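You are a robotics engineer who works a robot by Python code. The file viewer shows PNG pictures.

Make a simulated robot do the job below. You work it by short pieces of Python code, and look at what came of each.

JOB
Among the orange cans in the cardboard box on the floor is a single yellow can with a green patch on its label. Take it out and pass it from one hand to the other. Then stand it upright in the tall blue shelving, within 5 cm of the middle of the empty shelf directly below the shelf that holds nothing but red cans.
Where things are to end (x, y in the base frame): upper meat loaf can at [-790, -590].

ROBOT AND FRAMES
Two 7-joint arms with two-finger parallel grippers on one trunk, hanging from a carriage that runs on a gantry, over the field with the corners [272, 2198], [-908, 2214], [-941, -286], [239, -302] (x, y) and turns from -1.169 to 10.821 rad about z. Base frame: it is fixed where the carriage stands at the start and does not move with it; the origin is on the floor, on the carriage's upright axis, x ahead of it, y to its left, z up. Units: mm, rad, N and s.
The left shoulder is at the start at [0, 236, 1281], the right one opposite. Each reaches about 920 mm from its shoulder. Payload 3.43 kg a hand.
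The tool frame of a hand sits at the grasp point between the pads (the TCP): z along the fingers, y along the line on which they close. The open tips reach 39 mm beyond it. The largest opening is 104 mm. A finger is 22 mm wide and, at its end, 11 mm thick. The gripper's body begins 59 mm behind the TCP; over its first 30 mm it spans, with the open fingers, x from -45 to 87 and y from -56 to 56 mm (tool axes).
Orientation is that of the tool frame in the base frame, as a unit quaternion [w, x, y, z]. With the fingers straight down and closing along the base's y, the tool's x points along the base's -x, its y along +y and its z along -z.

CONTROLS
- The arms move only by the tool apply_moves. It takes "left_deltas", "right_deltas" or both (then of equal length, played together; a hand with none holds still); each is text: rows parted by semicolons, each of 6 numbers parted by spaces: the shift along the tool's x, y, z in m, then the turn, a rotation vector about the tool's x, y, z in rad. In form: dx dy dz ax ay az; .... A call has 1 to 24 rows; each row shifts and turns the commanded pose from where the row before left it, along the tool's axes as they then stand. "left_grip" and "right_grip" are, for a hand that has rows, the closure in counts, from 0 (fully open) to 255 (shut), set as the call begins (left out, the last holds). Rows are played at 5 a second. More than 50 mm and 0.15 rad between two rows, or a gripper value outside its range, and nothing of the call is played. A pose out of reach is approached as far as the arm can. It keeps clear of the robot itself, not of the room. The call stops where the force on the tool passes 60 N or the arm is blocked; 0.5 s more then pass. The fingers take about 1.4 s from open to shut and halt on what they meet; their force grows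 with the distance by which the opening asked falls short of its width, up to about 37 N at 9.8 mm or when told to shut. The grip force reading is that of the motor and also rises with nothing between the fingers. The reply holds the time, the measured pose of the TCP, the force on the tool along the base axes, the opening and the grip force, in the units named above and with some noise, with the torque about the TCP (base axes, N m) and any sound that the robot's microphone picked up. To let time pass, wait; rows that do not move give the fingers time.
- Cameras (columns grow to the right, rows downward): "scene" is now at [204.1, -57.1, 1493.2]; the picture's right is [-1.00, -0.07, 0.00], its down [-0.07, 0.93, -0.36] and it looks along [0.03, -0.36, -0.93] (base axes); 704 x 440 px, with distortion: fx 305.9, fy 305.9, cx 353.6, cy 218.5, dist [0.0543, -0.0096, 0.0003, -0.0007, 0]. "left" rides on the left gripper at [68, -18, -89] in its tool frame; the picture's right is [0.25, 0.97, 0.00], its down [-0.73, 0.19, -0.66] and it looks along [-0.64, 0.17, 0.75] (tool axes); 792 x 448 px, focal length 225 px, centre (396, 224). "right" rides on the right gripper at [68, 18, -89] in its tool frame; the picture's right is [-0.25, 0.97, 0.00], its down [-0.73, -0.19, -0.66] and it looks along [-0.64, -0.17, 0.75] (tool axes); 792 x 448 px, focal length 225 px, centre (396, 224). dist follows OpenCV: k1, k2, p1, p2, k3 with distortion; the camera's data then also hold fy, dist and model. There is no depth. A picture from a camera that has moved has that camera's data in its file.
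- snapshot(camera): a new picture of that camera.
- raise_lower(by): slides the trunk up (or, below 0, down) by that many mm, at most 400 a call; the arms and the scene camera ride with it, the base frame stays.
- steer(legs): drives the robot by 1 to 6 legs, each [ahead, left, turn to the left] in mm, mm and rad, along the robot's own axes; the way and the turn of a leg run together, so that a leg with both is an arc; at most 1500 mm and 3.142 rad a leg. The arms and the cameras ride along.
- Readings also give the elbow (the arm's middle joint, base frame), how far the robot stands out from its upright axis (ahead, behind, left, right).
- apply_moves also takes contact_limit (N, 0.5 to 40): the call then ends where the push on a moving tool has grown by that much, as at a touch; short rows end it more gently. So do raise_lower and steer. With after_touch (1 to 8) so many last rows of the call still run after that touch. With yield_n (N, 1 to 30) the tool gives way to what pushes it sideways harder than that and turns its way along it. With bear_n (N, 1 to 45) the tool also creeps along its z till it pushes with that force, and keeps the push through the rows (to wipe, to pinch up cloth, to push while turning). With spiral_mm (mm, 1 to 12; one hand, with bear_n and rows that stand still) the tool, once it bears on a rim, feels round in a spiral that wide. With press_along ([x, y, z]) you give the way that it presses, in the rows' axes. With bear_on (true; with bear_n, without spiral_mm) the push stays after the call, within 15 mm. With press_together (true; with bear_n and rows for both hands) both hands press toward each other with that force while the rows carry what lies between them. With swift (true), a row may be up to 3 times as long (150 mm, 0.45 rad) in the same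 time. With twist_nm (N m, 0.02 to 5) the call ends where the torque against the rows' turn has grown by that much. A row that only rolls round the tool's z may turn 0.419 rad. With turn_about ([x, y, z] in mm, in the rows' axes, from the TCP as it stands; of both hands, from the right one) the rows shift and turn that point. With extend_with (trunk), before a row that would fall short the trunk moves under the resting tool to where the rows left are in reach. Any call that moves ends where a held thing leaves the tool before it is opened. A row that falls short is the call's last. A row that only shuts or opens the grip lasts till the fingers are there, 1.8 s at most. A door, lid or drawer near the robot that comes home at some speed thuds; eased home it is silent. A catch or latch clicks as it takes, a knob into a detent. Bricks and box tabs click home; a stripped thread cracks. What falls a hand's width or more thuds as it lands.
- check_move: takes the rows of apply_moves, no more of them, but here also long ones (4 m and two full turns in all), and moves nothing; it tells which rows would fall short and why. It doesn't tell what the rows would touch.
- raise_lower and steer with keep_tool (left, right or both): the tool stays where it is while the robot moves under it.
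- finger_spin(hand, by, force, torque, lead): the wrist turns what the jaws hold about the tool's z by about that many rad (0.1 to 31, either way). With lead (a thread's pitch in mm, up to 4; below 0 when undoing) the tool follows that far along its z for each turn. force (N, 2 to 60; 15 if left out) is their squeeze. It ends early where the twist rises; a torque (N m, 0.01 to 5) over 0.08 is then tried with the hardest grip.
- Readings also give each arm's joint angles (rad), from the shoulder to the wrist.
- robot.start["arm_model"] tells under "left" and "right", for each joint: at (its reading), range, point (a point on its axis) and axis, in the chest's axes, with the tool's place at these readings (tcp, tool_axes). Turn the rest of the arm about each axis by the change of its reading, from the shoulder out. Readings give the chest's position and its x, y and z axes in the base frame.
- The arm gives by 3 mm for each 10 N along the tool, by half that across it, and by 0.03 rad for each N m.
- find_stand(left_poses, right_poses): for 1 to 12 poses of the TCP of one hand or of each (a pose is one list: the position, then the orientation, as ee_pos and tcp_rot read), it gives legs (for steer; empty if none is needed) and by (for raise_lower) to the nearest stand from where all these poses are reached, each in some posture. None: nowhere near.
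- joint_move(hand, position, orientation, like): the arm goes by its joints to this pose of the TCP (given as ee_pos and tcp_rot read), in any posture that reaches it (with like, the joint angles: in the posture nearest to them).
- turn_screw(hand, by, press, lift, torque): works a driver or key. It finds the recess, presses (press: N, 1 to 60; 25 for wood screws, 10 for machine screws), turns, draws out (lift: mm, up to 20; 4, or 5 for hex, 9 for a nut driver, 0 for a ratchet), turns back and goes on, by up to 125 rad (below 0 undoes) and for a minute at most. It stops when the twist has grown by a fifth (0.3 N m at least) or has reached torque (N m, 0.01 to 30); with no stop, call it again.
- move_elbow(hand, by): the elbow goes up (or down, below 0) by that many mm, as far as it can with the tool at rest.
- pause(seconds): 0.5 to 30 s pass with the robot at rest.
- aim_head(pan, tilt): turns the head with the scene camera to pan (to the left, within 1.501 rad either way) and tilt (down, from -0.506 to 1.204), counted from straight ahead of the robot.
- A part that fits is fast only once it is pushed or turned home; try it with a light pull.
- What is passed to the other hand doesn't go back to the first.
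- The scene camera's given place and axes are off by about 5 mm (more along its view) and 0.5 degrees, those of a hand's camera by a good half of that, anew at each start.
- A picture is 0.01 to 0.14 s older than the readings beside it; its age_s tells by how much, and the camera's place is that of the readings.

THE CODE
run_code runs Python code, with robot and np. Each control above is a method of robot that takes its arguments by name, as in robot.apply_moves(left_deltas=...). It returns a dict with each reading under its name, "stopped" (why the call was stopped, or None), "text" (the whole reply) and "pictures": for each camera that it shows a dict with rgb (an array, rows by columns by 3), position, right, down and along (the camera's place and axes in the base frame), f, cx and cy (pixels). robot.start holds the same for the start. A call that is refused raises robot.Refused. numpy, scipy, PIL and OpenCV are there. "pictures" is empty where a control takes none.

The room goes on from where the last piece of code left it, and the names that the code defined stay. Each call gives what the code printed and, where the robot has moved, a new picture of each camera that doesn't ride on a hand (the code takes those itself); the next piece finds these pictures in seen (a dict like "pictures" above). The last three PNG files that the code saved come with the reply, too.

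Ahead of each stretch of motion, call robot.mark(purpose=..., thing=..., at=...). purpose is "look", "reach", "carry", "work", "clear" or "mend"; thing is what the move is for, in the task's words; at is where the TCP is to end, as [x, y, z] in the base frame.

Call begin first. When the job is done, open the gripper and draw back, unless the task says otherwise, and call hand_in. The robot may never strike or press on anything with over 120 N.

Request:
begin()

```text
The code runs in /workdir/runs/start0.
clock: 0.0
left_ee_pos: [466.7, -93.9, 819.4]
left_tcp_rot: [0.0, 0.001, 1.0, 0.0]
left_wrist_force: [0.1, -0.2, -0.2]
left_moment: [0.0, -0.03, 0.01]
left_finger_gap: 104.1
left_finger_force: 0.0
left_joint angles: [-0.614, 0.578, -0.12, 1.253, 0.728, -2.119, 1.342]
left_elbow: [159.0, 123.4, 1015.5]
right_ee_pos: [282.2, -384.1, 728.2]
right_tcp_rot: [0.001, 0.0, 1.0, 0.0]
right_wrist_force: [0.2, 0.1, 0.7]
right_moment: [-0.01, 0.01, -0.02]
right_finger_gap: 104.1
right_finger_force: 0.0
right_joint angles: [0.485, -0.506, 0.394, 1.698, 2.515, 1.934, 2.028]
right_elbow: [-54.9, -207.6, 974.6]
trunk travel left (down, up): [-295.0, 345.0]
robot x, y, heading: [-0.7, 0.1, -0.0]
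stands out: [523.0, 156.0, 335.0, 450.0]
chest position: [-0.2, 0.5, 1280.2]
chest axes: [[1.0, 0.0, 0.0], [0.0, 1.0, 0.0], [0.0, 0.0, 1.0]]
head pan, tilt: [-1.499, 1.201]
at 0 s; pictures: scene
```

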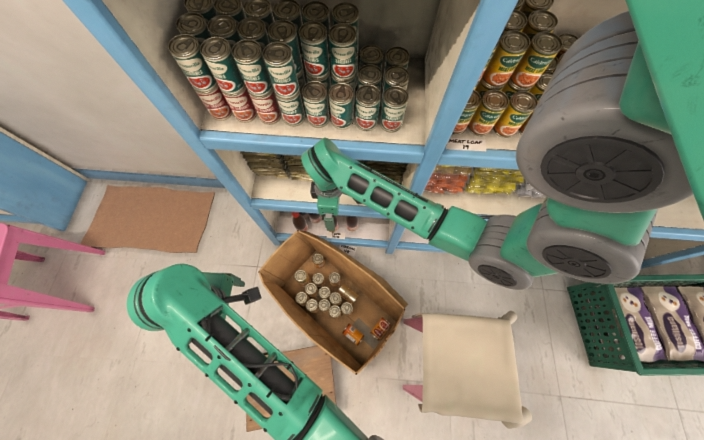

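```python
import json, os
from PIL import Image
print(os.getcwd(), os.listdir('.'))
s=robot.start
for k,v in s.items():
    if k not in('pictures','text'): print(k,v)
for k,p in s['pictures'].items():
    print(k,{a:b for a,b in p.items() if a!='rgb'})
def snap(cam,name=None,scale=1):
    r=robot.snapshot(camera=cam)
    p=r['pictures'][cam]
    if name:
        im=Image.fromarray(p['rgb'])
        if scale!=1: im=im.resize((im.width*scale,im.height*scale),Image.LANCZOS)
        im.save(name)
    return p
S0=snap('scene','s0.png',2); L0=snap('left','l0.png',2); R0=snap('right','r0.png',2)
for p in (S0,L0,R0): print({a:b for a,b in p.items() if a!='rgb'})
```

```text
/workdir/runs/start0 ['now.json', '.link', '.new', '.mark', '.shown', 'printed.txt', 'pics']
stopped None
clock 0.0
left_ee_pos [466.7, -93.9, 819.4]
left_tcp_rot [0.0, 0.001, 1.0, 0.0]
left_wrist_force [0.1, -0.2, -0.2]
left_moment [0.0, -0.03, 0.01]
left_finger_gap 104.1
left_finger_force 0.0
left_joint angles [-0.614, 0.578, -0.12, 1.253, 0.728, -2.119, 1.342]
left_elbow [159.0, 123.4, 1015.5]
right_ee_pos [282.2, -384.1, 728.2]
right_tcp_rot [0.001, 0.0, 1.0, 0.0]
right_wrist_force [0.2, 0.1, 0.7]
right_moment [-0.01, 0.01, -0.02]
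right_finger_gap 104.1
right_finger_force 0.0
right_joint angles [0.485, -0.506, 0.394, 1.698, 2.515, 1.934, 2.028]
right_elbow [-54.9, -207.6, 974.6]
trunk travel left (down, up) [-295.0, 345.0]
robot x, y, heading [-0.7, 0.1, -0.0]
stands out [523.0, 156.0, 335.0, 450.0]
chest position [-0.2, 0.5, 1280.2]
chest axes [[1.0, 0.0, 0.0], [0.0, 1.0, 0.0], [0.0, 0.0, 1.0]]
head pan, tilt [-1.499, 1.201]
arm_model {'left': {'at': [-0.61488, 0.57788, -0.1199, 1.25384, 0.72798, -2.11866, 1.34286], 'range': [[-1.8675, 1.8675], [-1.15192, 2.16421], [-0.45379, 1.65806], [0.03491, 2.56563], [-2.86234, 2.86234], [-2.86234, 2.86234], [-3.00197, 3.00197]], 'point': [[0.0, 235.9, 102.8], [0.0, 235.9, 0.0], [72.2, 185.0, -135.4], [158.0, 124.3, -263.9], [259.8, 52.4, -284.1], [466.9, -93.8, -248.1], [466.9, -93.8, -318.1]], 'axis': [[0.0, 0.0, 1.0], [-0.5769, -0.8168, 0.0], [-0.5769, -0.8168, 0.0], [-0.5769, -0.8168, 0.0], [-0.8087, 0.5712, -0.1405], [-0.8436, -0.1957, 0.5001], [-0.0001, 0.0, 1.0]], 'slides': [False, False, False, False, False, False, False], 'tcp': [466.9, -93.8, -462.6], 'tool_axes': [[-1.0, 0.0, -0.0001], [0.0, 1.0, 0.0], [0.0001, 0.0, -1.0]]}, 'right': {'at': [0.48573, -0.50597, 0.39427, 1.69838, 2.5145, 1.93348, 2.02895], 'range': [[-1.8675, 1.8675], [-1.15192, 2.16421], [-0.45379, 1.65806], [0.03491, 2.56563], [-2.86234, 2.86234], [-2.86234, 2.86234], [-3.00197, 3.00197]], 'point': [[0.0, -235.9, 102.8], [0.0, -235.9, 0.0], [-69.3, -199.3, -141.4], [-52.3, -208.3, -306.3], [54.8, -264.8, -341.9], [281.3, -384.4, -337.8], [281.3, -384.4, -407.8]], 'axis': [[0.0, 0.0, -1.0], [-0.4668, -0.8844, 0.0], [-0.4668, -0.8844, 0.0], [-0.4668, -0.8844, 0.0], [0.8843, -0.4667, 0.0159], [0.7768, 0.3829, -0.5], [0.0002, 0.0, -1.0]], 'slides': [False, False, False, False, False,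 False, False], 'tcp': [281.3, -384.4, -552.3], 'tool_axes': [[-1.0, 0.0001, -0.0002], [0.0001, 1.0, 0.0], [0.0002, 0.0, -1.0]]}}
scene {'position': array([ 204.1,  -57.1, 1493.2]), 'right': array([-0.9975, -0.0707,  0.    ]), 'down': array([-0.0659,  0.9297, -0.3624]), 'along': array([ 0.0256, -0.3614, -0.932 ]), 'f': 305.9, 'cx': 353.6, 'cy': 218.5, 'fy': 305.9, 'dist': array([ 0.0543, -0.0096,  0.0003, -0.0007,  0.    ]), 'model': 'radial', 'age_s': 0.032}
right {'position': array([ 214.2, -367.8,  817.7]), 'right': array([2.542e-01, 9.672e-01, 7.000e-04]), 'down': array([ 0.7283, -0.1919,  0.6578]), 'along': array([ 0.6364, -0.1668, -0.7532]), 'f': 224.7, 'cx': 396.0, 'cy': 224.0, 'age_s': 0.039}
left {'position': array([ 397.5, -110.8,  907.3]), 'right': array([-2.526e-01,  9.676e-01, -4.000e-04]), 'down': array([0.7297, 0.1908, 0.6567]), 'along': array([ 0.6354,  0.1655, -0.7542]), 'f': 224.7, 'cx': 396.0, 'cy': 224.0, 'age_s': 0.041}
{'position': array([ 204.1,  -57.1, 1493.2]), 'right': array([-0.9975, -0.0707,  0.    ]), 'down': array([-0.0659,  0.9297, -0.3624]), 'along': array([ 0.0256, -0.3614, -0.932 ]), 'f': 305.9, 'cx': 353.6, 'cy': 218.5, 'fy': 305.9, 'dist': array([ 0.0543, -0.0096,  0.0003, -0.0007,  0.    ]), 'model': 'radial', 'age_s': 0.032}
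{'position': array([ 397.5, -110.8,  907.3]), 'right': array([-2.526e-01,  9.676e-01, -4.000e-04]), 'down': array([0.7297, 0.1908, 0.6567]), 'along': array([ 0.6354,  0.1655, -0.7542]), 'f': 224.7, 'cx': 396.0, 'cy': 224.0, 'age_s': 0.041}
{'position': array([ 214.2, -367.8,  817.7]), 'right': array([2.542e-01, 9.672e-01, 7.000e-04]), 'down': array([ 0.7283, -0.1919,  0.6578]), 'along': array([ 0.6364, -0.1668, -0.7532]), 'f': 224.7, 'cx': 396.0, 'cy': 224.0, 'age_s': 0.039}
at 0 s; pictures: s0.png, l0.png, r0.png
```

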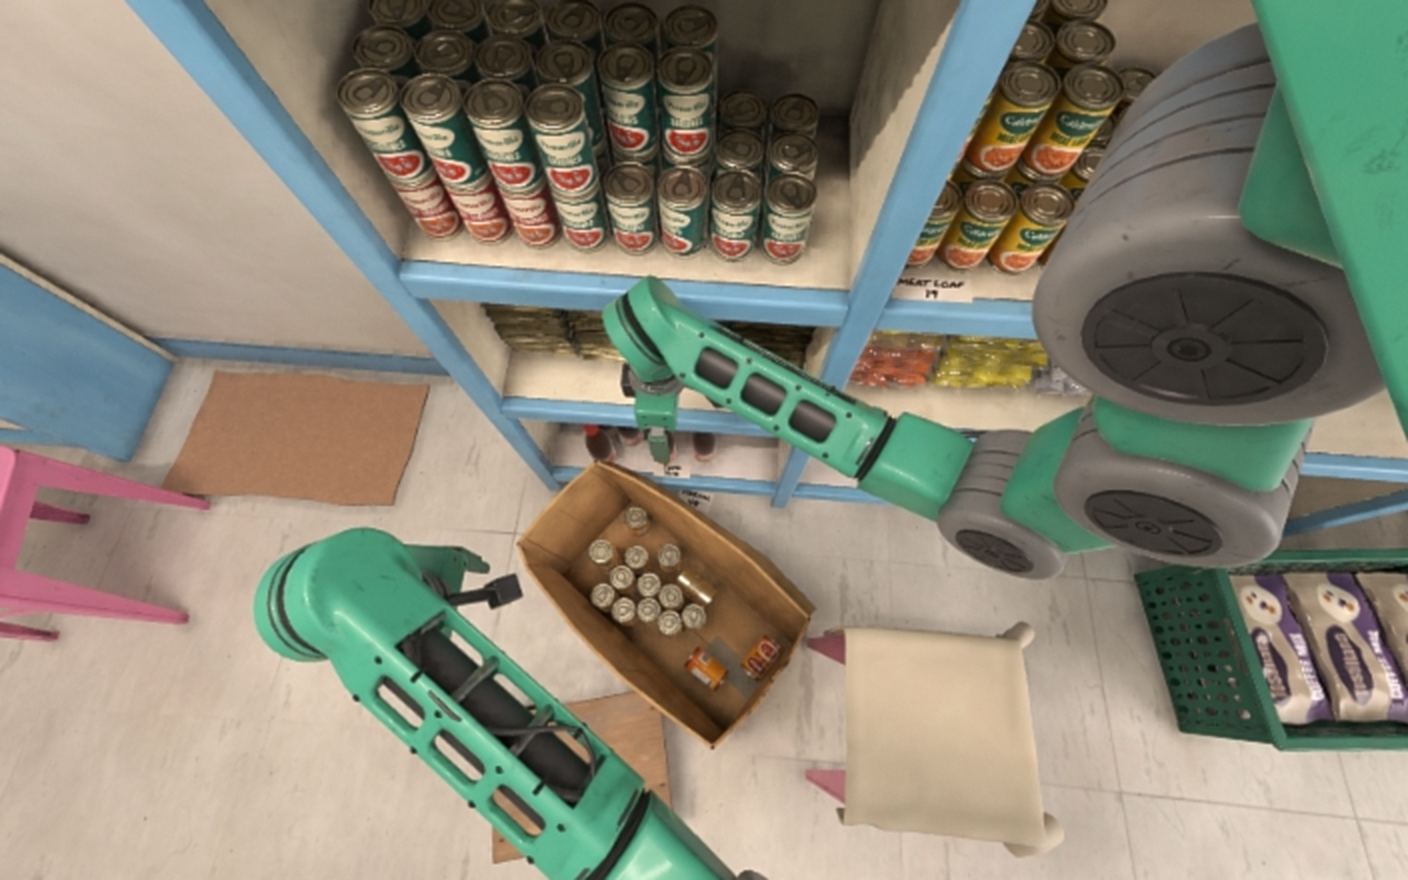

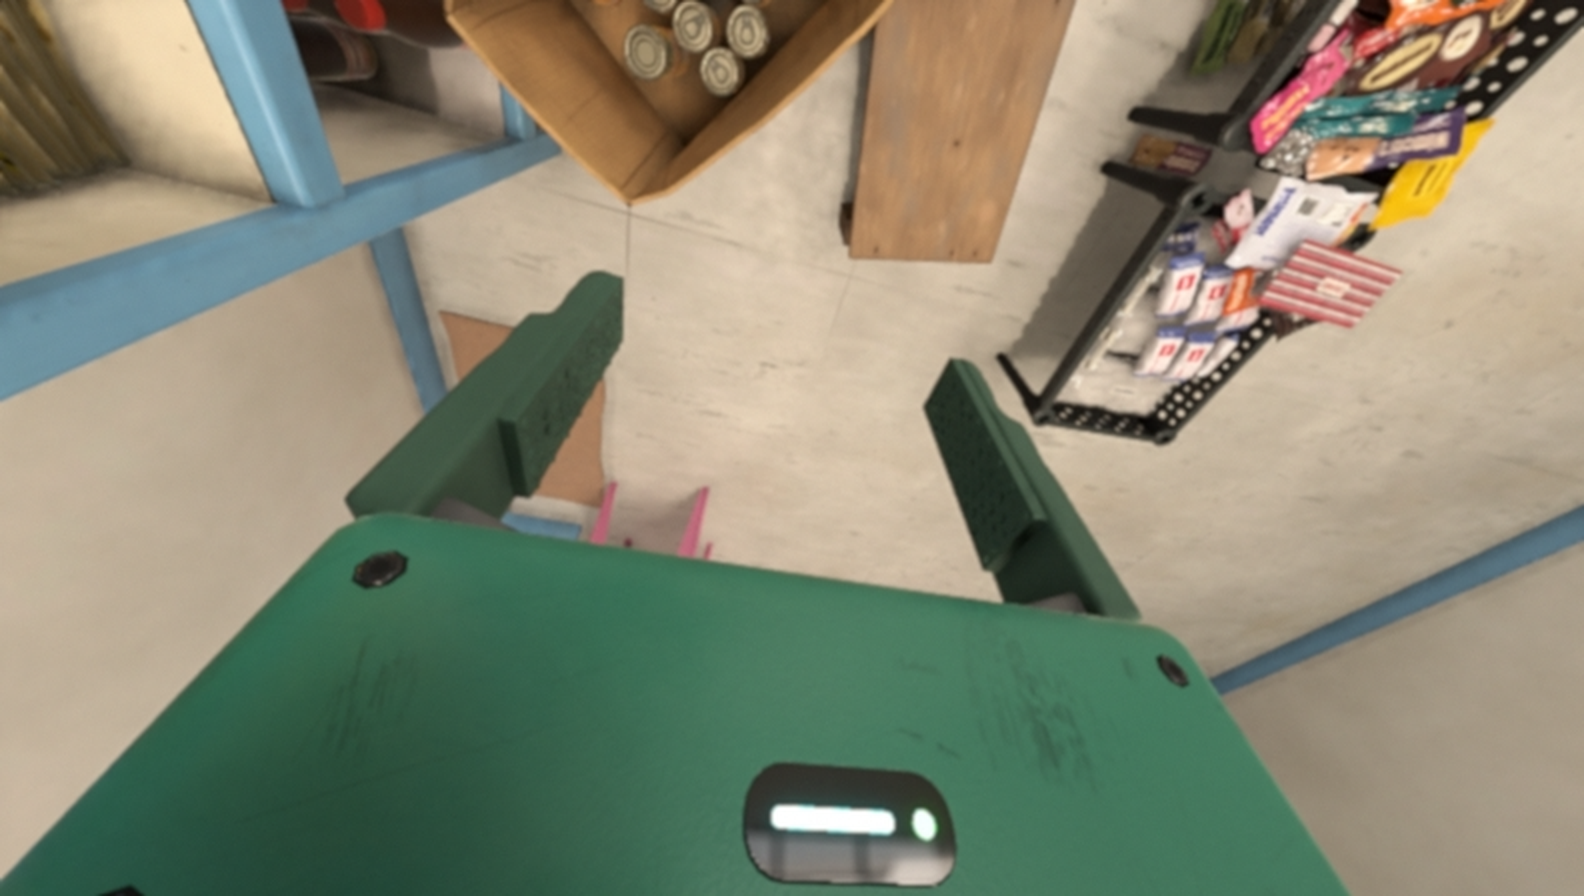

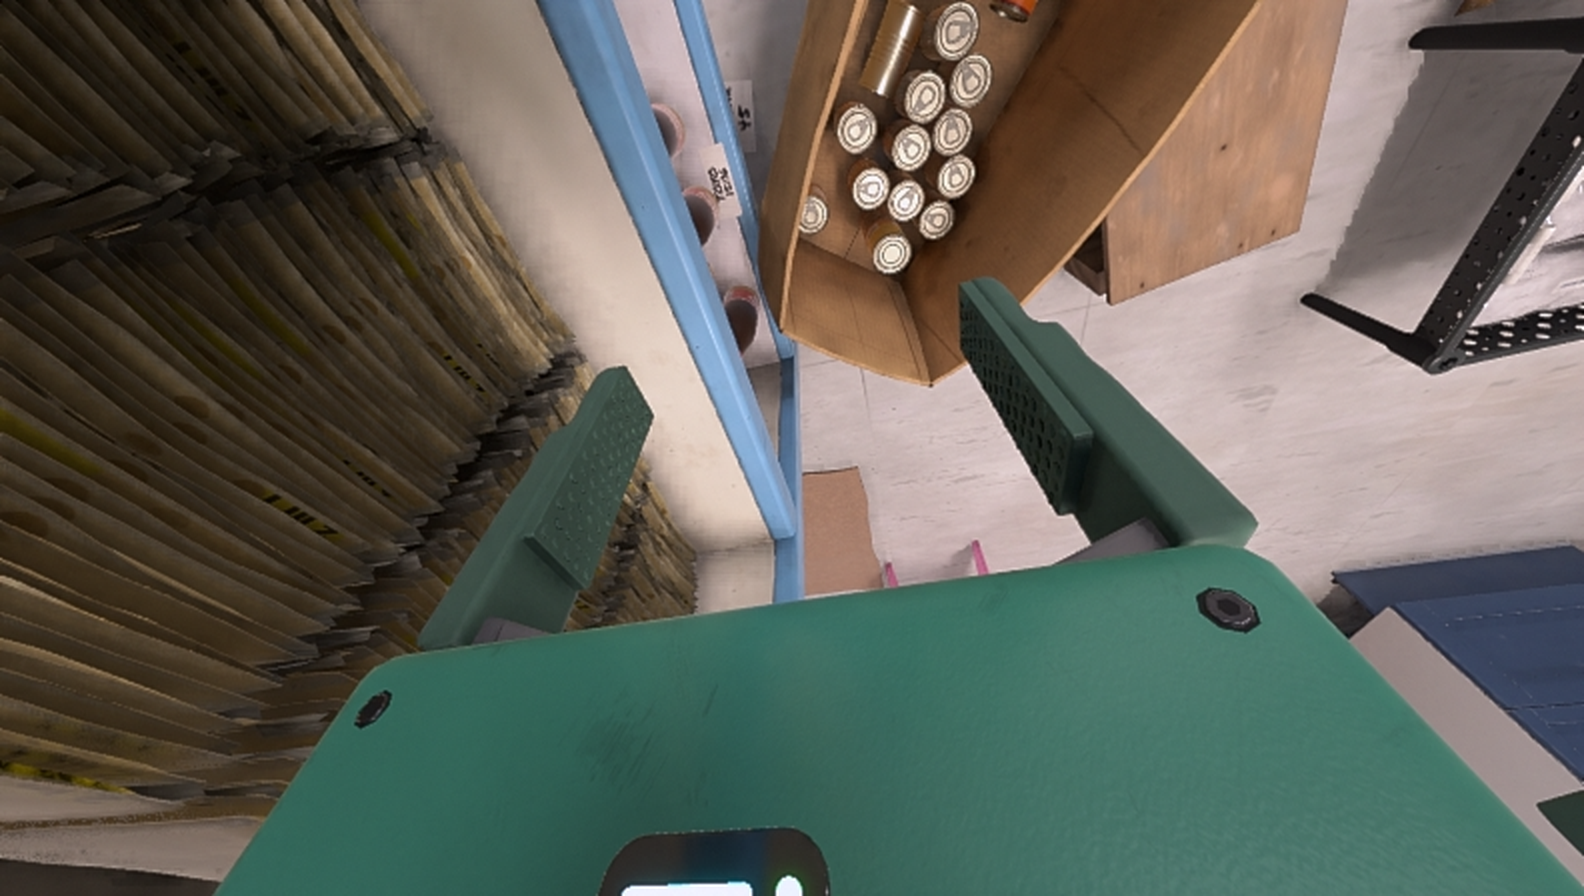

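```python
import cv2
def crop(p,box,name,scale=6,gamma=1.0):
    a=p['rgb'] if isinstance(p,dict) else p
    a=(255*(a/255.)**gamma).clip(0,255).astype(np.uint8)
    im=Image.fromarray(a).crop(box)
    im.resize((im.width*scale,im.height*scale),Image.BICUBIC).save(name)
def avg(cam,n=6):
    ps=[snap(cam) for i in range(n)]
    p=dict(ps[-1]); p['rgb']=np.mean([q['rgb'] for q in ps],0).round().astype(np.uint8); return p
S0=avg('scene');L0=avg('left');R0=avg('right')
crop(S0,(250,220,420,380),'a.png',6,0.8)
crop(L0,(220,0,450,110),'b.png',6,0.8)
crop(R0,(370,0,560,200),'c.png',6,0.8)
```

```text
at 0 s; pictures: a.png, b.png, c.png
```

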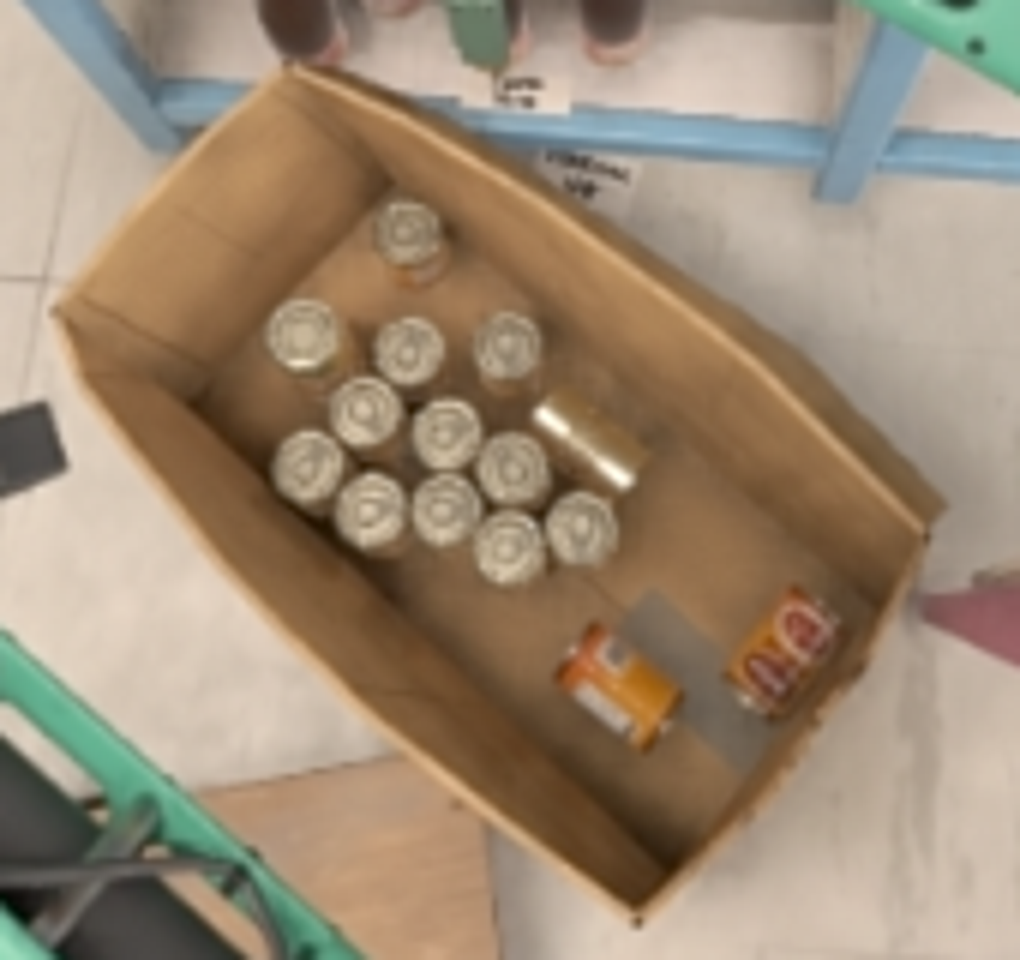

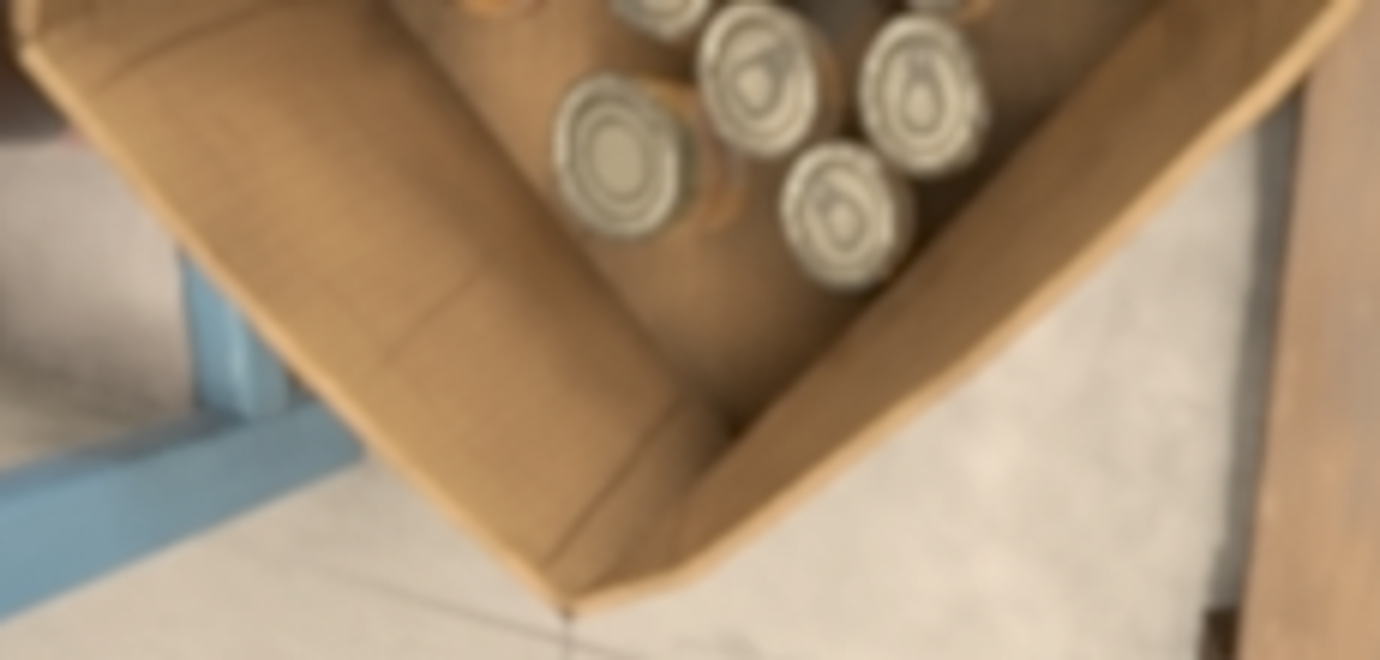

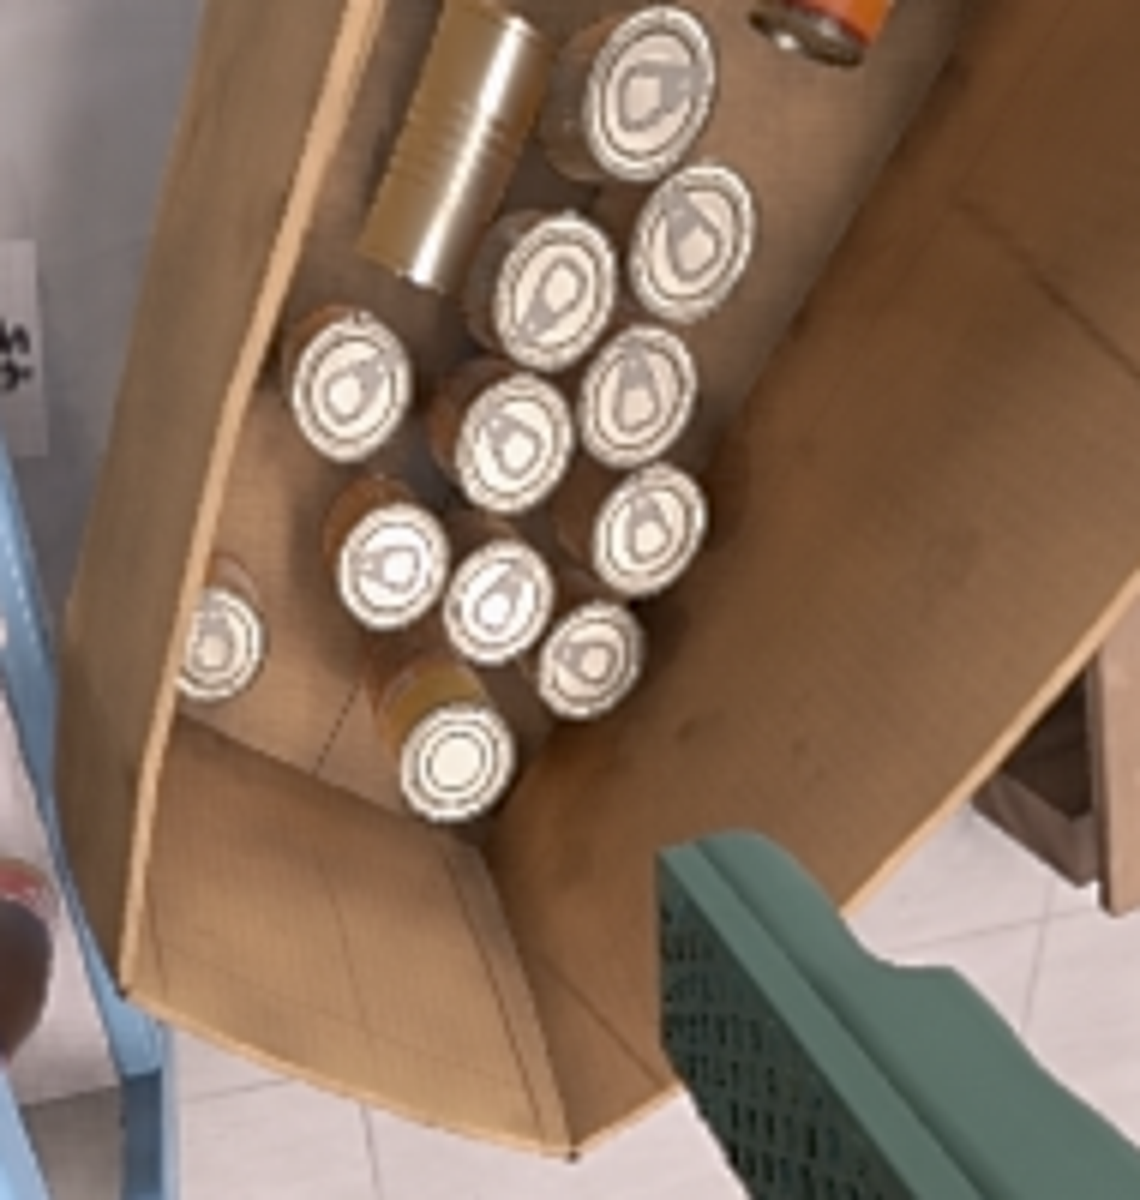

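```python
from scipy.spatial.transform import Rotation as Rot
def ray(p,u,v):
    fy=p.get('fy',p['f'])
    if 'dist' in p:
        K=np.array([[p['f'],0,p['cx']],[0,fy,p['cy']],[0,0,1]])
        x,y=cv2.undistortPointsIter(np.array([[[u,v]]],float),K,np.array(p['dist'],float),None,None,(3,100,1e-9))[0,0]
    else: x,y=(u-p['cx'])/p['f'],(v-p['cy'])/fy
    d=x*np.array(p['right'])+y*np.array(p['down'])+np.array(p['along'])
    return np.array(p['position'],float),d/np.linalg.norm(d)
def proj(p,P):
    P=np.atleast_2d(np.array(P,float))-p['position']
    x=P@p['right'];y=P@p['down'];z=P@p['along']
    x=x/z;y=y/z
    if 'dist' in p:
        k1,k2,p1,p2,k3=p['dist'];r2=x*x+y*y
        f=1+k1*r2+k2*r2**2+k3*r2**3
        x,y=x*f+2*p1*x*y+p2*(r2+2*x*x), y*f+p1*(r2+2*y*y)+2*p2*x*y
    return np.stack([x*p['f']+p['cx'],y*p.get('fy',p['f'])+p['cy']],1)
def tri(*obs):
    A=np.zeros((3,3));b=np.zeros(3);rs=[]
    for p,u,v in obs:
        o,d=ray(p,u,v);M=np.eye(3)-np.outer(d,d);A+=M;b+=M@o;rs.append((o,M))
    X=np.linalg.solve(A,b)
    return X.round(1),[round(float(np.linalg.norm(M@(X-o))),1) for o,M in rs]
def onplane(p,u,v,ax,val):
    o,d=ray(p,u,v);t=(val-o[ax])/d[ax];return (o+t*d).round(1)
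sa=lambda x,y:(S0,250+x/6-.5,220+y/6-.5)
lb=lambda x,y:(L0,220+x/6-.5,y/6-.5)
rc=lambda x,y:(R0,370+x/6-.5,y/6-.5)
print('yellow',tri(sa(304,335),lb(617,157),rc(457,762)))
print('n1',tri(sa(366,411),lb(757,80),rc(498,602)))
print('n2',tri(sa(308,466),lb(840,215),rc(590,660)))
print('n3',tri(sa(371,510),lb(920,95),rc(650,530)))
print('n4',tri(sa(409,351),rc(392,566)))
print('n5',tri(sa(407,232),rc(214,643)))
print('n6',tri(sa(508,345),rc(352,386)))
print('n7',tri(sa(582,527),rc(651,93)))
print('cornerA',tri(sa(55,313),lb(568,612),rc(574,1157)))
print('cornerB',tri(sa(290,64),lb(20,48),rc(124,992)))
crop(S0,(430,0,600,160),'a.png',6,0.8)
crop(L0,(300,0,360,55),'b.png',16,0.7)
crop(R0,(420,95,470,145),'c.png',16,0.6)
```

```text
yellow (array([ 442.9, -287. ,  187.1]), [5.6, 6.2, 1.7])
n1 (array([ 405.6, -249.2,  102.4]), [5.2, 5.4, 1.8])
n2 (array([ 442.5, -207.6,  101.5]), [5.8, 6.4, 2.1])
n3 (array([ 392.6, -179.2,  105.9]), [5.2, 5.4, 2.0])
n4 (array([ 382.3, -297.5,   92.8]), [3.0, 3.0])
n5 (array([ 393.3, -387.4,   95.7]), [4.0, 4.0])
n6 (array([ 306.7, -305.2,  106.5]), [3.1, 3.1])
n7 (array([ 242.3, -178.6,  109.5]), [1.2, 1.2])
cornerA (array([ 582.7, -270.6,  305.6]), [5.0, 6.9, 2.3])
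cornerB (array([ 456.8, -446.7,  304.5]), [5.5, 5.2, 0.6])
at 0 s; pictures: a.png, b.png, c.png
```

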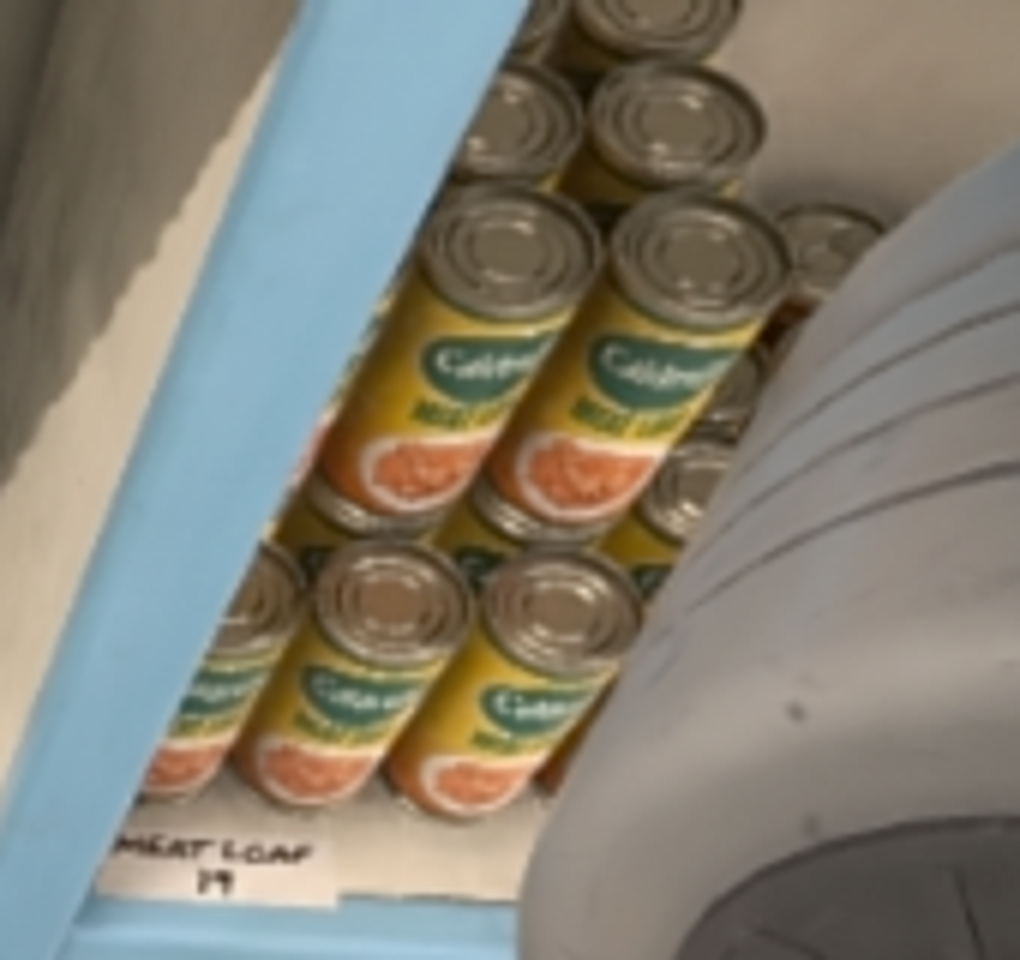

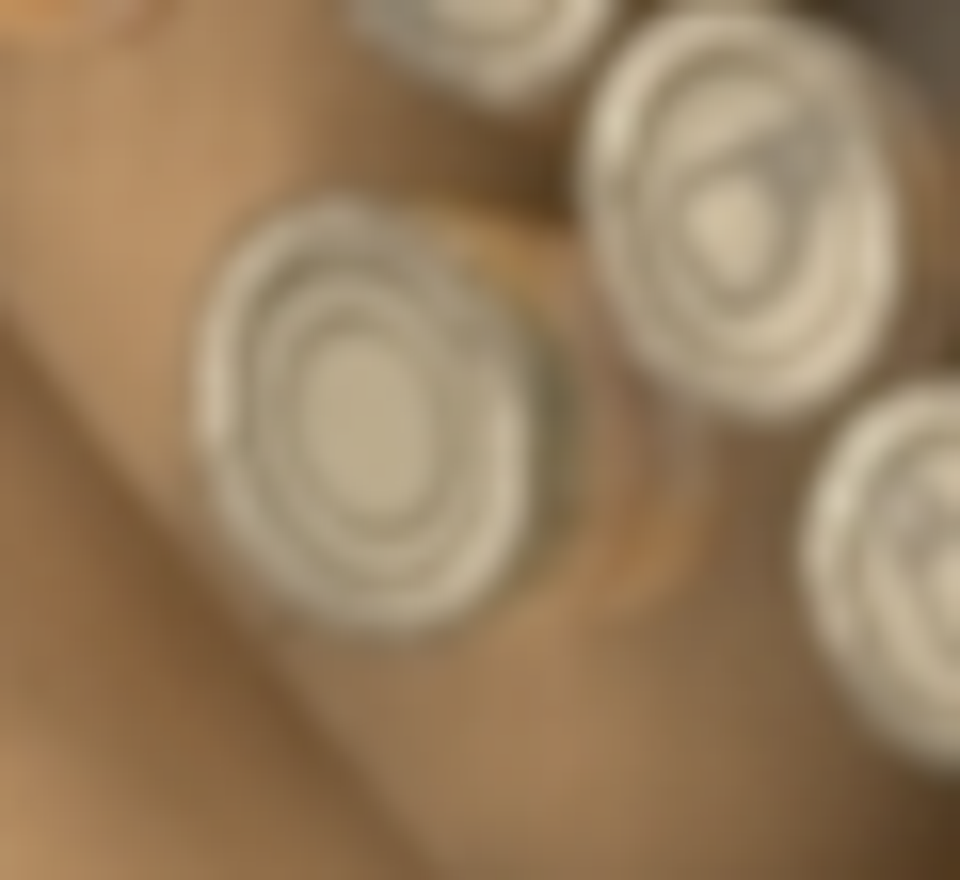

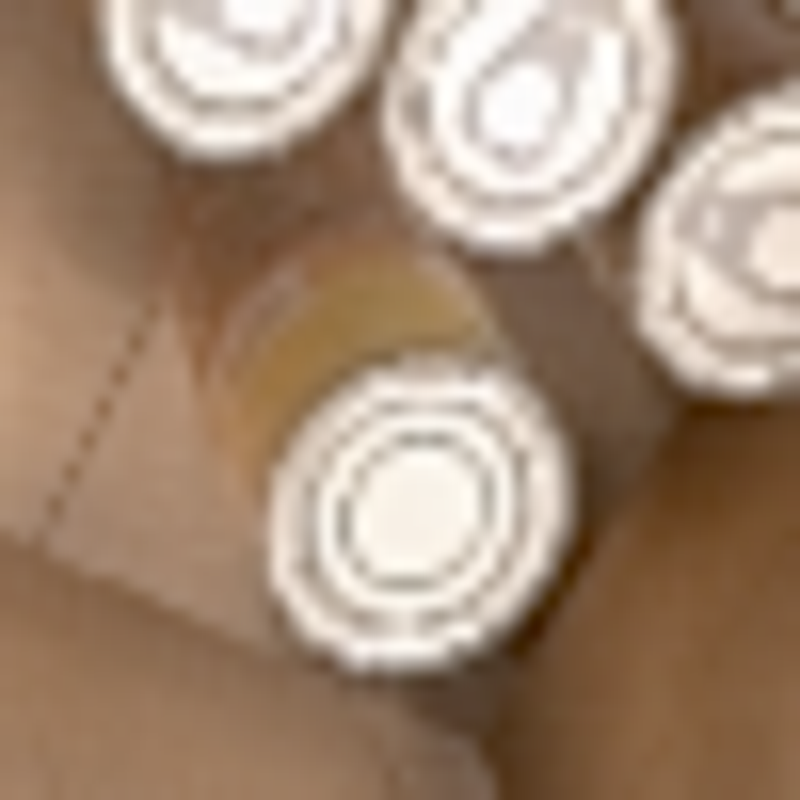

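```python
print('post feet',onplane(*sa(155,150),2,0),onplane(*sa(178,150),2,0),onplane(*sa(815,200),2,0),onplane(*sa(850,204),2,0))
for n,(x,y) in dict(A=(55,313),B=(290,64),C=(927,537),D=(638,920),AB=(165,175),BC=(750,355),AD=(290,650),AD2=(80,375)).items():
    print(n,onplane(*sa(x,y),2,305))
for n,(x,y) in dict(A=(200,400),B=(395,175)).items():
    print('floor',n,onplane(*sa(x,y),2,8))
AM=robot.start['arm_model']
def fk(hand,q,chest=np.zeros(3),heading=0):
    m=AM[hand];R=np.eye(3);t=np.zeros(3);pts=[];axs=[]
    for i in range(7):
        p=np.array(m['point'][i]);a=np.array(m['axis'][i]);a=a/np.linalg.norm(a)
        pts.append(R@p+t);axs.append(R@a)
        Ri=Rot.from_rotvec(a*(q[i]-m['at'][i])).as_matrix()
        t=R@(p-Ri@p)+t;R=R@Ri
    tcp=R@np.array(m['tcp'])+t;Rt=R@np.array(m['tool_axes']).T
    H=Rot.from_rotvec([0,0,heading]).as_matrix()
    return H@tcp+chest,H@Rt,np.array(pts)@H.T+chest,np.array(axs)@H.T
for h in('left','right'):
    o=fk(h,np.zeros(7));print(h,o[0].round(),o[1].round(2),o[2].round(),o[3].round(2))
# shelf fronts
s2=lambda x,y:(S0,x/2-.5,y/2-.5)
for n,(x,y) in dict(top_l=(402,262),top_r=(848,292),top_lb=(412,296),mid_l=(503,398),mid_lb=(508,417),low=(556,468),bay2=(1030,303)).items():
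    print(n,[onplane(*s2(x,y),1,yy) for yy in(-460,-475,-490)])
```

```text
post feet [ 629.3 -467.7    0. ] [ 610.1 -469.     0. ] [  73.4 -463.2    0. ] [  44.1 -461.9    0. ]
A [ 588.2 -271.2  305. ]
B [ 461.  -450.5  305. ]
C [  24.2 -171.1  305. ]
D [188.5  50.7 305. ]
AB [ 533.  -367.2  305. ]
BC [ 138.5 -274.8  305. ]
AD [408.5 -78.7 305. ]
AD2 [ 565. -233.  305.]
floor A [ 557.1 -263.7    8. ]
floor B [ 424.6 -457.7    8. ]
left [  -0.  236. -914.] [[-1.  0. -0.]
 [ 0.  1. -0.]
 [ 0. -0. -1.]] [[   0.  236.  103.]
 [   0.  236.    0.]
 [   0.  236. -162.]
 [  37.  236. -323.]
 [  -0.  236. -444.]
 [   0.  236. -700.]
 [   0.  236. -770.]] [[ 0.    0.    1.  ]
 [-0.   -1.    0.  ]
 [-0.   -1.    0.  ]
 [-0.   -1.    0.  ]
 [ 0.    0.    1.  ]
 [-0.   -0.87  0.5 ]
 [ 0.    0.    1.  ]]
right [  -0. -236. -915.] [[-1. -0. -0.]
 [-0.  1.  0.]
 [ 0.  0. -1.]] [[   0. -236.  103.]
 [   0. -236.    0.]
 [  -0. -236. -162.]
 [  37. -236. -323.]
 [  -0. -236. -444.]
 [  -0. -236. -700.]
 [  -0. -236. -770.]] [[ 0.    0.   -1.  ]
 [ 0.   -1.    0.  ]
 [ 0.   -1.    0.  ]
 [ 0.   -1.   -0.  ]
 [ 0.    0.   -1.  ]
 [-0.   -0.87 -0.5 ]
 [-0.    0.   -1.  ]]
top_l [array([ 569.6, -460. ,  926.5]), array([ 583.2, -475. ,  905.4]), array([ 596.8, -490. ,  884.3])]
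top_r [array([  79.1, -460. ,  923.4]), array([  74.5, -475. ,  902.2]), array([  69.8, -490. ,  881. ])]
top_lb [array([ 589.1, -460. ,  860.1]), array([ 603.4, -475. ,  836.5]), array([ 617.7, -490. ,  813. ])]
mid_l [array([ 570.5, -460. ,  574.2]), array([ 584.1, -475. ,  540. ]), array([ 597.8, -490. ,  505.8])]
mid_lb [array([ 587.5, -460. ,  492.2]), array([ 601.7, -475. ,  455. ]), array([ 616. , -490. ,  417.7])]
low [array([ 567.9, -460. ,  211.3]), array([ 581.5, -475. ,  163.6]), array([ 595. , -490. ,  115.8])]
bay2 [array([-116.1, -460. ,  920.4]), array([-128.1, -475. ,  899.1]), array([-140. , -490. ,  877.8])]
at 0 s; pictures: none, as the robot has not moved
```

```python
for x,y in[(1000,355),(1103,168),(1130,115)]: print(onplane(L0,x/2,y/2,2,0))
print(tri((L0,1040/2,415/2),(R0,1435/2,365/2)))
robot.mark(purpose='look',thing='aisle and rack beside the robot',at=[282,-384,728])
r=robot.aim_head(pan=1.3,tilt=0.95)
print(r['text'])
S1=avg('scene');crop(S1,(0,0,704,440),'a.png',2)
print({a:b for a,b in S1.items() if a!='rgb'})
```

```text
[772. 474.   0.]
[402.1 447.7   0. ]
[327.8 438.8   0. ]
(array([759.6, 435.4, 261.4]), [8.0, 8.0])
clock: 2.9
left_ee_pos: [466.7, -93.9, 819.4]
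left_tcp_rot: [0.0, 0.001, 1.0, 0.0]
left_wrist_force: [-0.4, -0.4, -0.3]
left_moment: [0.01, -0.01, -0.05]
left_finger_gap: 104.1
left_finger_force: 0.0
left_joint angles: [-0.614, 0.578, -0.12, 1.253, 0.728, -2.119, 1.342]
left_elbow: [159.0, 123.4, 1015.5]
right_ee_pos: [282.2, -384.1, 728.2]
right_tcp_rot: [0.001, 0.0, 1.0, 0.0]
right_wrist_force: [-0.3, 0.7, -0.2]
right_moment: [0.0, 0.01, 0.01]
right_finger_gap: 104.1
right_finger_force: 0.0
right_joint angles: [0.485, -0.506, 0.394, 1.698, 2.515, 1.934, 2.028]
right_elbow: [-54.9, -207.6, 974.6]
trunk travel left (down, up): [-295.0, 345.0]
robot x, y, heading: [-0.7, 0.1, -0.0]
stands out: [523.0, 156.0, 335.0, 450.0]
chest position: [-0.2, 0.5, 1280.2]
chest axes: [[1.0, 0.0, 0.0], [0.0, 1.0, 0.0], [0.0, 0.0, 1.0]]
head pan, tilt: [1.3, 0.948]
{'position': array([ 220.1,   72.2, 1509.9]), 'right': array([ 0.9635, -0.2678,  0.    ]), 'down': array([-0.2175, -0.7825, -0.5835]), 'along': array([ 0.1563,  0.5622, -0.8121]), 'f': 305.9, 'cx': 353.6, 'cy': 218.5, 'fy': 305.9, 'dist': array([ 0.0543, -0.0096,  0.0003, -0.0007,  0.    ]), 'model': 'radial', 'age_s': 0.032}
at 3 s; pictures: scene, a.png
```

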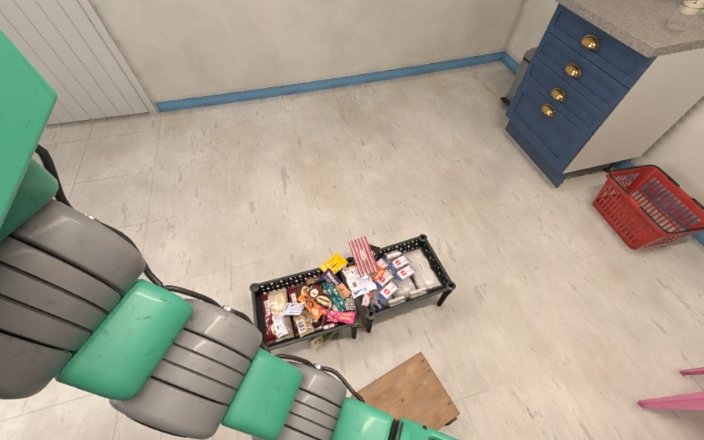

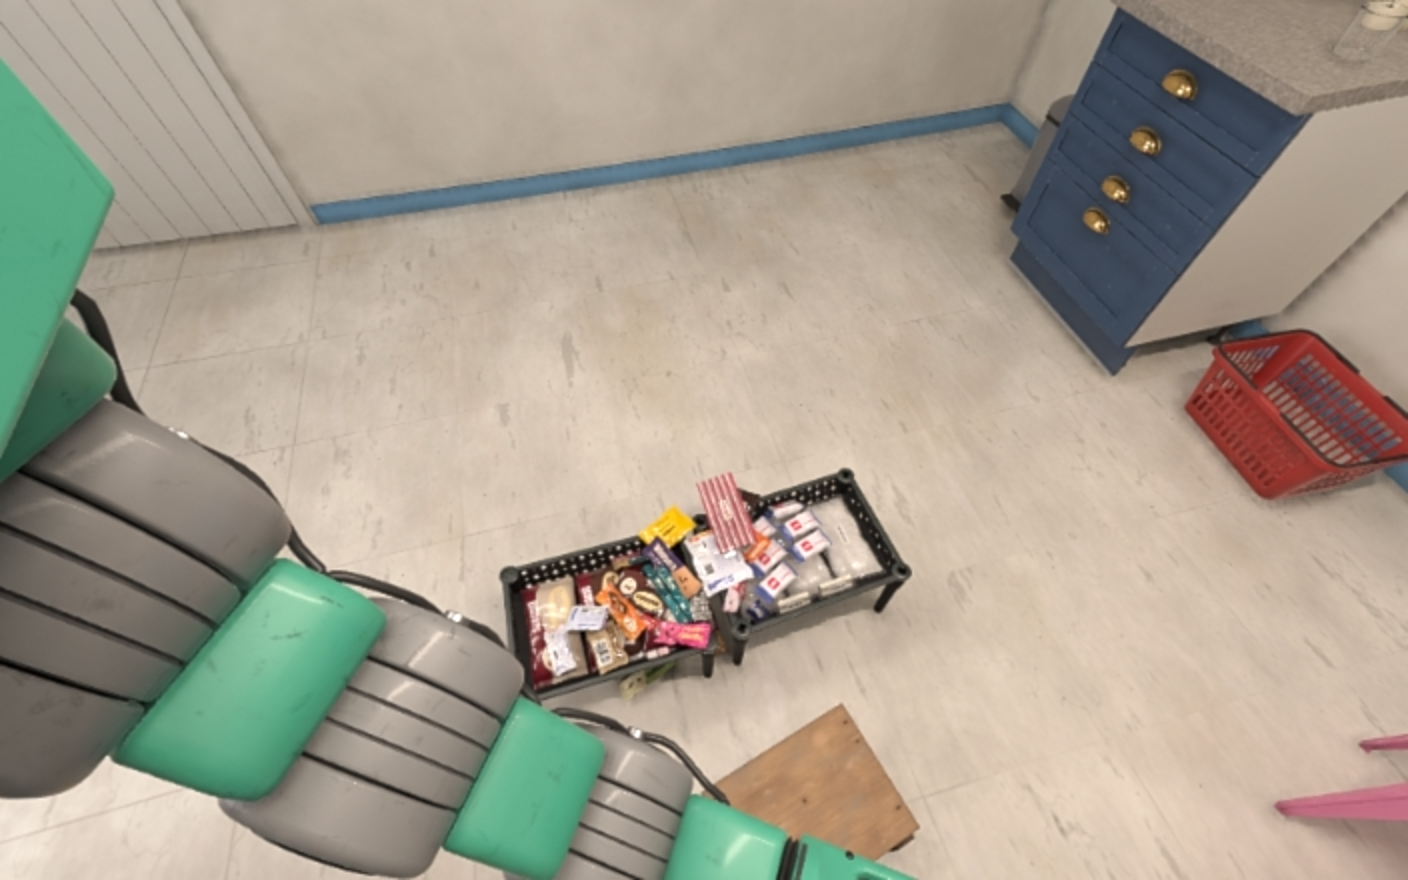

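```python
def q2R(q): return Rot.from_quat([q[1],q[2],q[3],q[0]]).as_matrix()
def R2q(R):
    x,y,z,w=Rot.from_matrix(R).as_quat();return [float(w),float(x),float(y),float(z)]
def intool(p,pos,quat):
    R=q2R(quat);d=dict(p)
    d['position']=R.T@(p['position']-np.array(pos))
    for k in('right','down','along'): d[k]=R.T@p[k]
    return d
Rt=intool(R0,s['right_ee_pos'],s['right_tcp_rot']);Lt=intool(L0,s['left_ee_pos'],s['left_tcp_rot'])
print(Rt['position'],Lt['position'])
h=lambda x,y:(Rt,x/2-.5,y/2-.5)
print('pad +y',[onplane(*h(x,y),1,52) for x,y in[(961,285),(962,352),(1075,440),(1058,513)]])
print('pad -y',[onplane(*h(x,y),1,-52) for x,y in[(625,367),(653,415),(530,535),(585,590)]])
print('finger outer +y',[onplane(*h(x,y),0,11) for x,y in[(995,280),(1030,320),(1060,325),(1257,520)]])
print('body',[onplane(*h(x,y),2,-59) for x,y in[(1240,545),(800,600),(400,657)]])
crop(S0,(180,240,280,340),'a.png',10,0.8)
crop(S0,(280,130,380,240),'b.png',10,0.8)
from scipy.optimize import least_squares
def ik(hand,P,R,chest,heading,q0,w=3.0):
    rg=np.array(AM[hand]['range']);q0=np.array(q0,float)
    def f(q):
        t,Rr,_,_=fk(hand,q,np.array(chest,float),heading)
        return np.r_[t-P,300*Rot.from_matrix(R.T@Rr).as_rotvec(),w*(q-q0)]
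    o=least_squares(f,np.clip(q0,rg[:,0]+.021,rg[:,1]-.021),bounds=(rg[:,0]+.02,rg[:,1]-.02))
    return o.x,np.linalg.norm(o.fun[:6])
def ikall(hand,P,R,chest,heading,n=25):
    rg=np.array(AM[hand]['range']);out=[];rs=np.random.RandomState(0)
    for i in range(n):
        q0=rs.uniform(rg[:,0],rg[:,1]);q0[2]=0.4
        q,e=ik(hand,P,R,chest,heading,q0,0.3)
        if e<1.5 and not any(np.abs((q-o)[[0,4,5,6]]).max()<0.7 for o in out): out.append(q)
    return out
def Rdown(yaw_deg,tilt_deg=0):
    # fingers down, tool x pointing to yaw; body leaning toward tool +x by tilt
    a=np.radians(yaw_deg);x=np.array([np.cos(a),np.sin(a),0]);z=np.array([0,0,-1.]);y=np.cross(z,x)
    return np.stack([x,y,z],1)@Rot.from_rotvec([0,-np.radians(tilt_deg),0]).as_matrix()
def Rside(yaw_deg,down_deg):
    a=np.radians(yaw_deg);t=np.radians(down_deg);hz=np.array([np.cos(a),np.sin(a),0]);up=np.array([0,0,1.])
    z=hz*np.cos(t)-up*np.sin(t);x=hz*np.sin(t)+up*np.cos(t)
    return np.stack([x,np.cross(z,x),z],1)
np.set_printoptions(suppress=True,precision=3,linewidth=150)
for tl in(0,12):
  print('pick',tl,Rdown(144,tl)[:,2],ikall('right',np.array([443,-287,190]),Rdown(144,tl),[160,97,990],0))
for yb in(-45,-70):
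  print('B',yb,ikall('left',np.array([450,0,-480]),Rside(yb,15),[0,0,0],0))
  for ya in(yb,yb-90,yb+90):
    print('  A',ya,ikall('right',np.array([450,0,-420]),Rdown(ya,0),[0,0,0],0))
```

```text
[ 67.82086418  16.3        -89.63582086] [ 69.16606163 -17.03836606 -87.9       ]
pad +y [array([ 5.3, 52. , 44.4]), array([-18. ,  52. ,  44.6]), array([  5.1,  52. , -27.9]), array([-16.5,  52. , -26.9])]
pad -y [array([ 11.5, -52. ,  31.4]), array([ -7.5, -52. ,  31.5]), array([ 12.3, -52. , -33.8]), array([ -7.7, -52. , -34.1])]
finger outer +y [array([11. , 57. , 30.2]), array([11. , 56.8,  6.1]), array([11. , 61.1,  1.3]), array([ 11. ,  61.3, -53.1])]
body [array([ 15.8,  53.9, -59. ]), array([ 17.1,   3.9, -59. ]), array([ 16.8, -58.5, -59. ])]
pick 0 [ 0.  0. -1.] [array([ 0.483, -0.048,  0.203,  0.721,  0.274, -1.023,  0.42 ])]
pick 12 [ 0.168 -0.122 -0.978] [array([ 0.459, -0.197,  0.232,  0.836,  0.144, -0.773,  0.412])]
B -45 [array([-0.286, -0.193, -0.14 ,  1.734, -1.954,  0.574, -1.59 ]), array([-0.287, -0.35 ,  0.175,  1.559,  1.51 , -0.57 ,  1.809])]
  A -45 [array([-0.483,  0.339, -0.02 ,  1.587,  2.191,  2.455,  0.318]), array([-0.483, -0.129,  1.044,  0.817,  0.747, -2.151, -1.126])]
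  A -135 [array([-0.483,  0.129,  0.418,  1.319,  2.248,  2.376,  1.946]), array([-0.483, -0.184,  1.238,  0.618,  0.693, -2.058,  0.391])]
  A 45 [array([-0.483, -0.014,  0.741,  1.081,  2.317,  2.275, -1.127]), array([-0.483, -0.046,  0.819,  1.018,  0.805, -2.245, -2.639])]
B -70 [array([-0.108,  0.006, -0.146,  1.549, -2.141,  1.284, -1.976]), array([-0.108, -0.159,  0.196,  1.354,  1.724, -1.279,  1.858])]
  A -70 [array([-0.483,  0.347, -0.035,  1.596,  2.19 ,  2.456,  0.754]), array([-0.483, -0.147,  1.101,  0.761,  0.731, -2.125, -0.705])]
  A -160 [array([-0.483,  0.146,  0.379,  1.345,  2.242,  2.386,  2.375]), array([-0.483,  0.394, -0.13 ,  1.646,  0.955, -2.462,  1.089])]
  A 20 [array([-0.483,  0.005,  0.694,  1.118,  2.306,  2.291, -0.701]), array([-0.483, -0.072,  0.885,  0.962,  0.789, -2.219, -2.219])]
at 3 s; pictures: a.png, b.png
```

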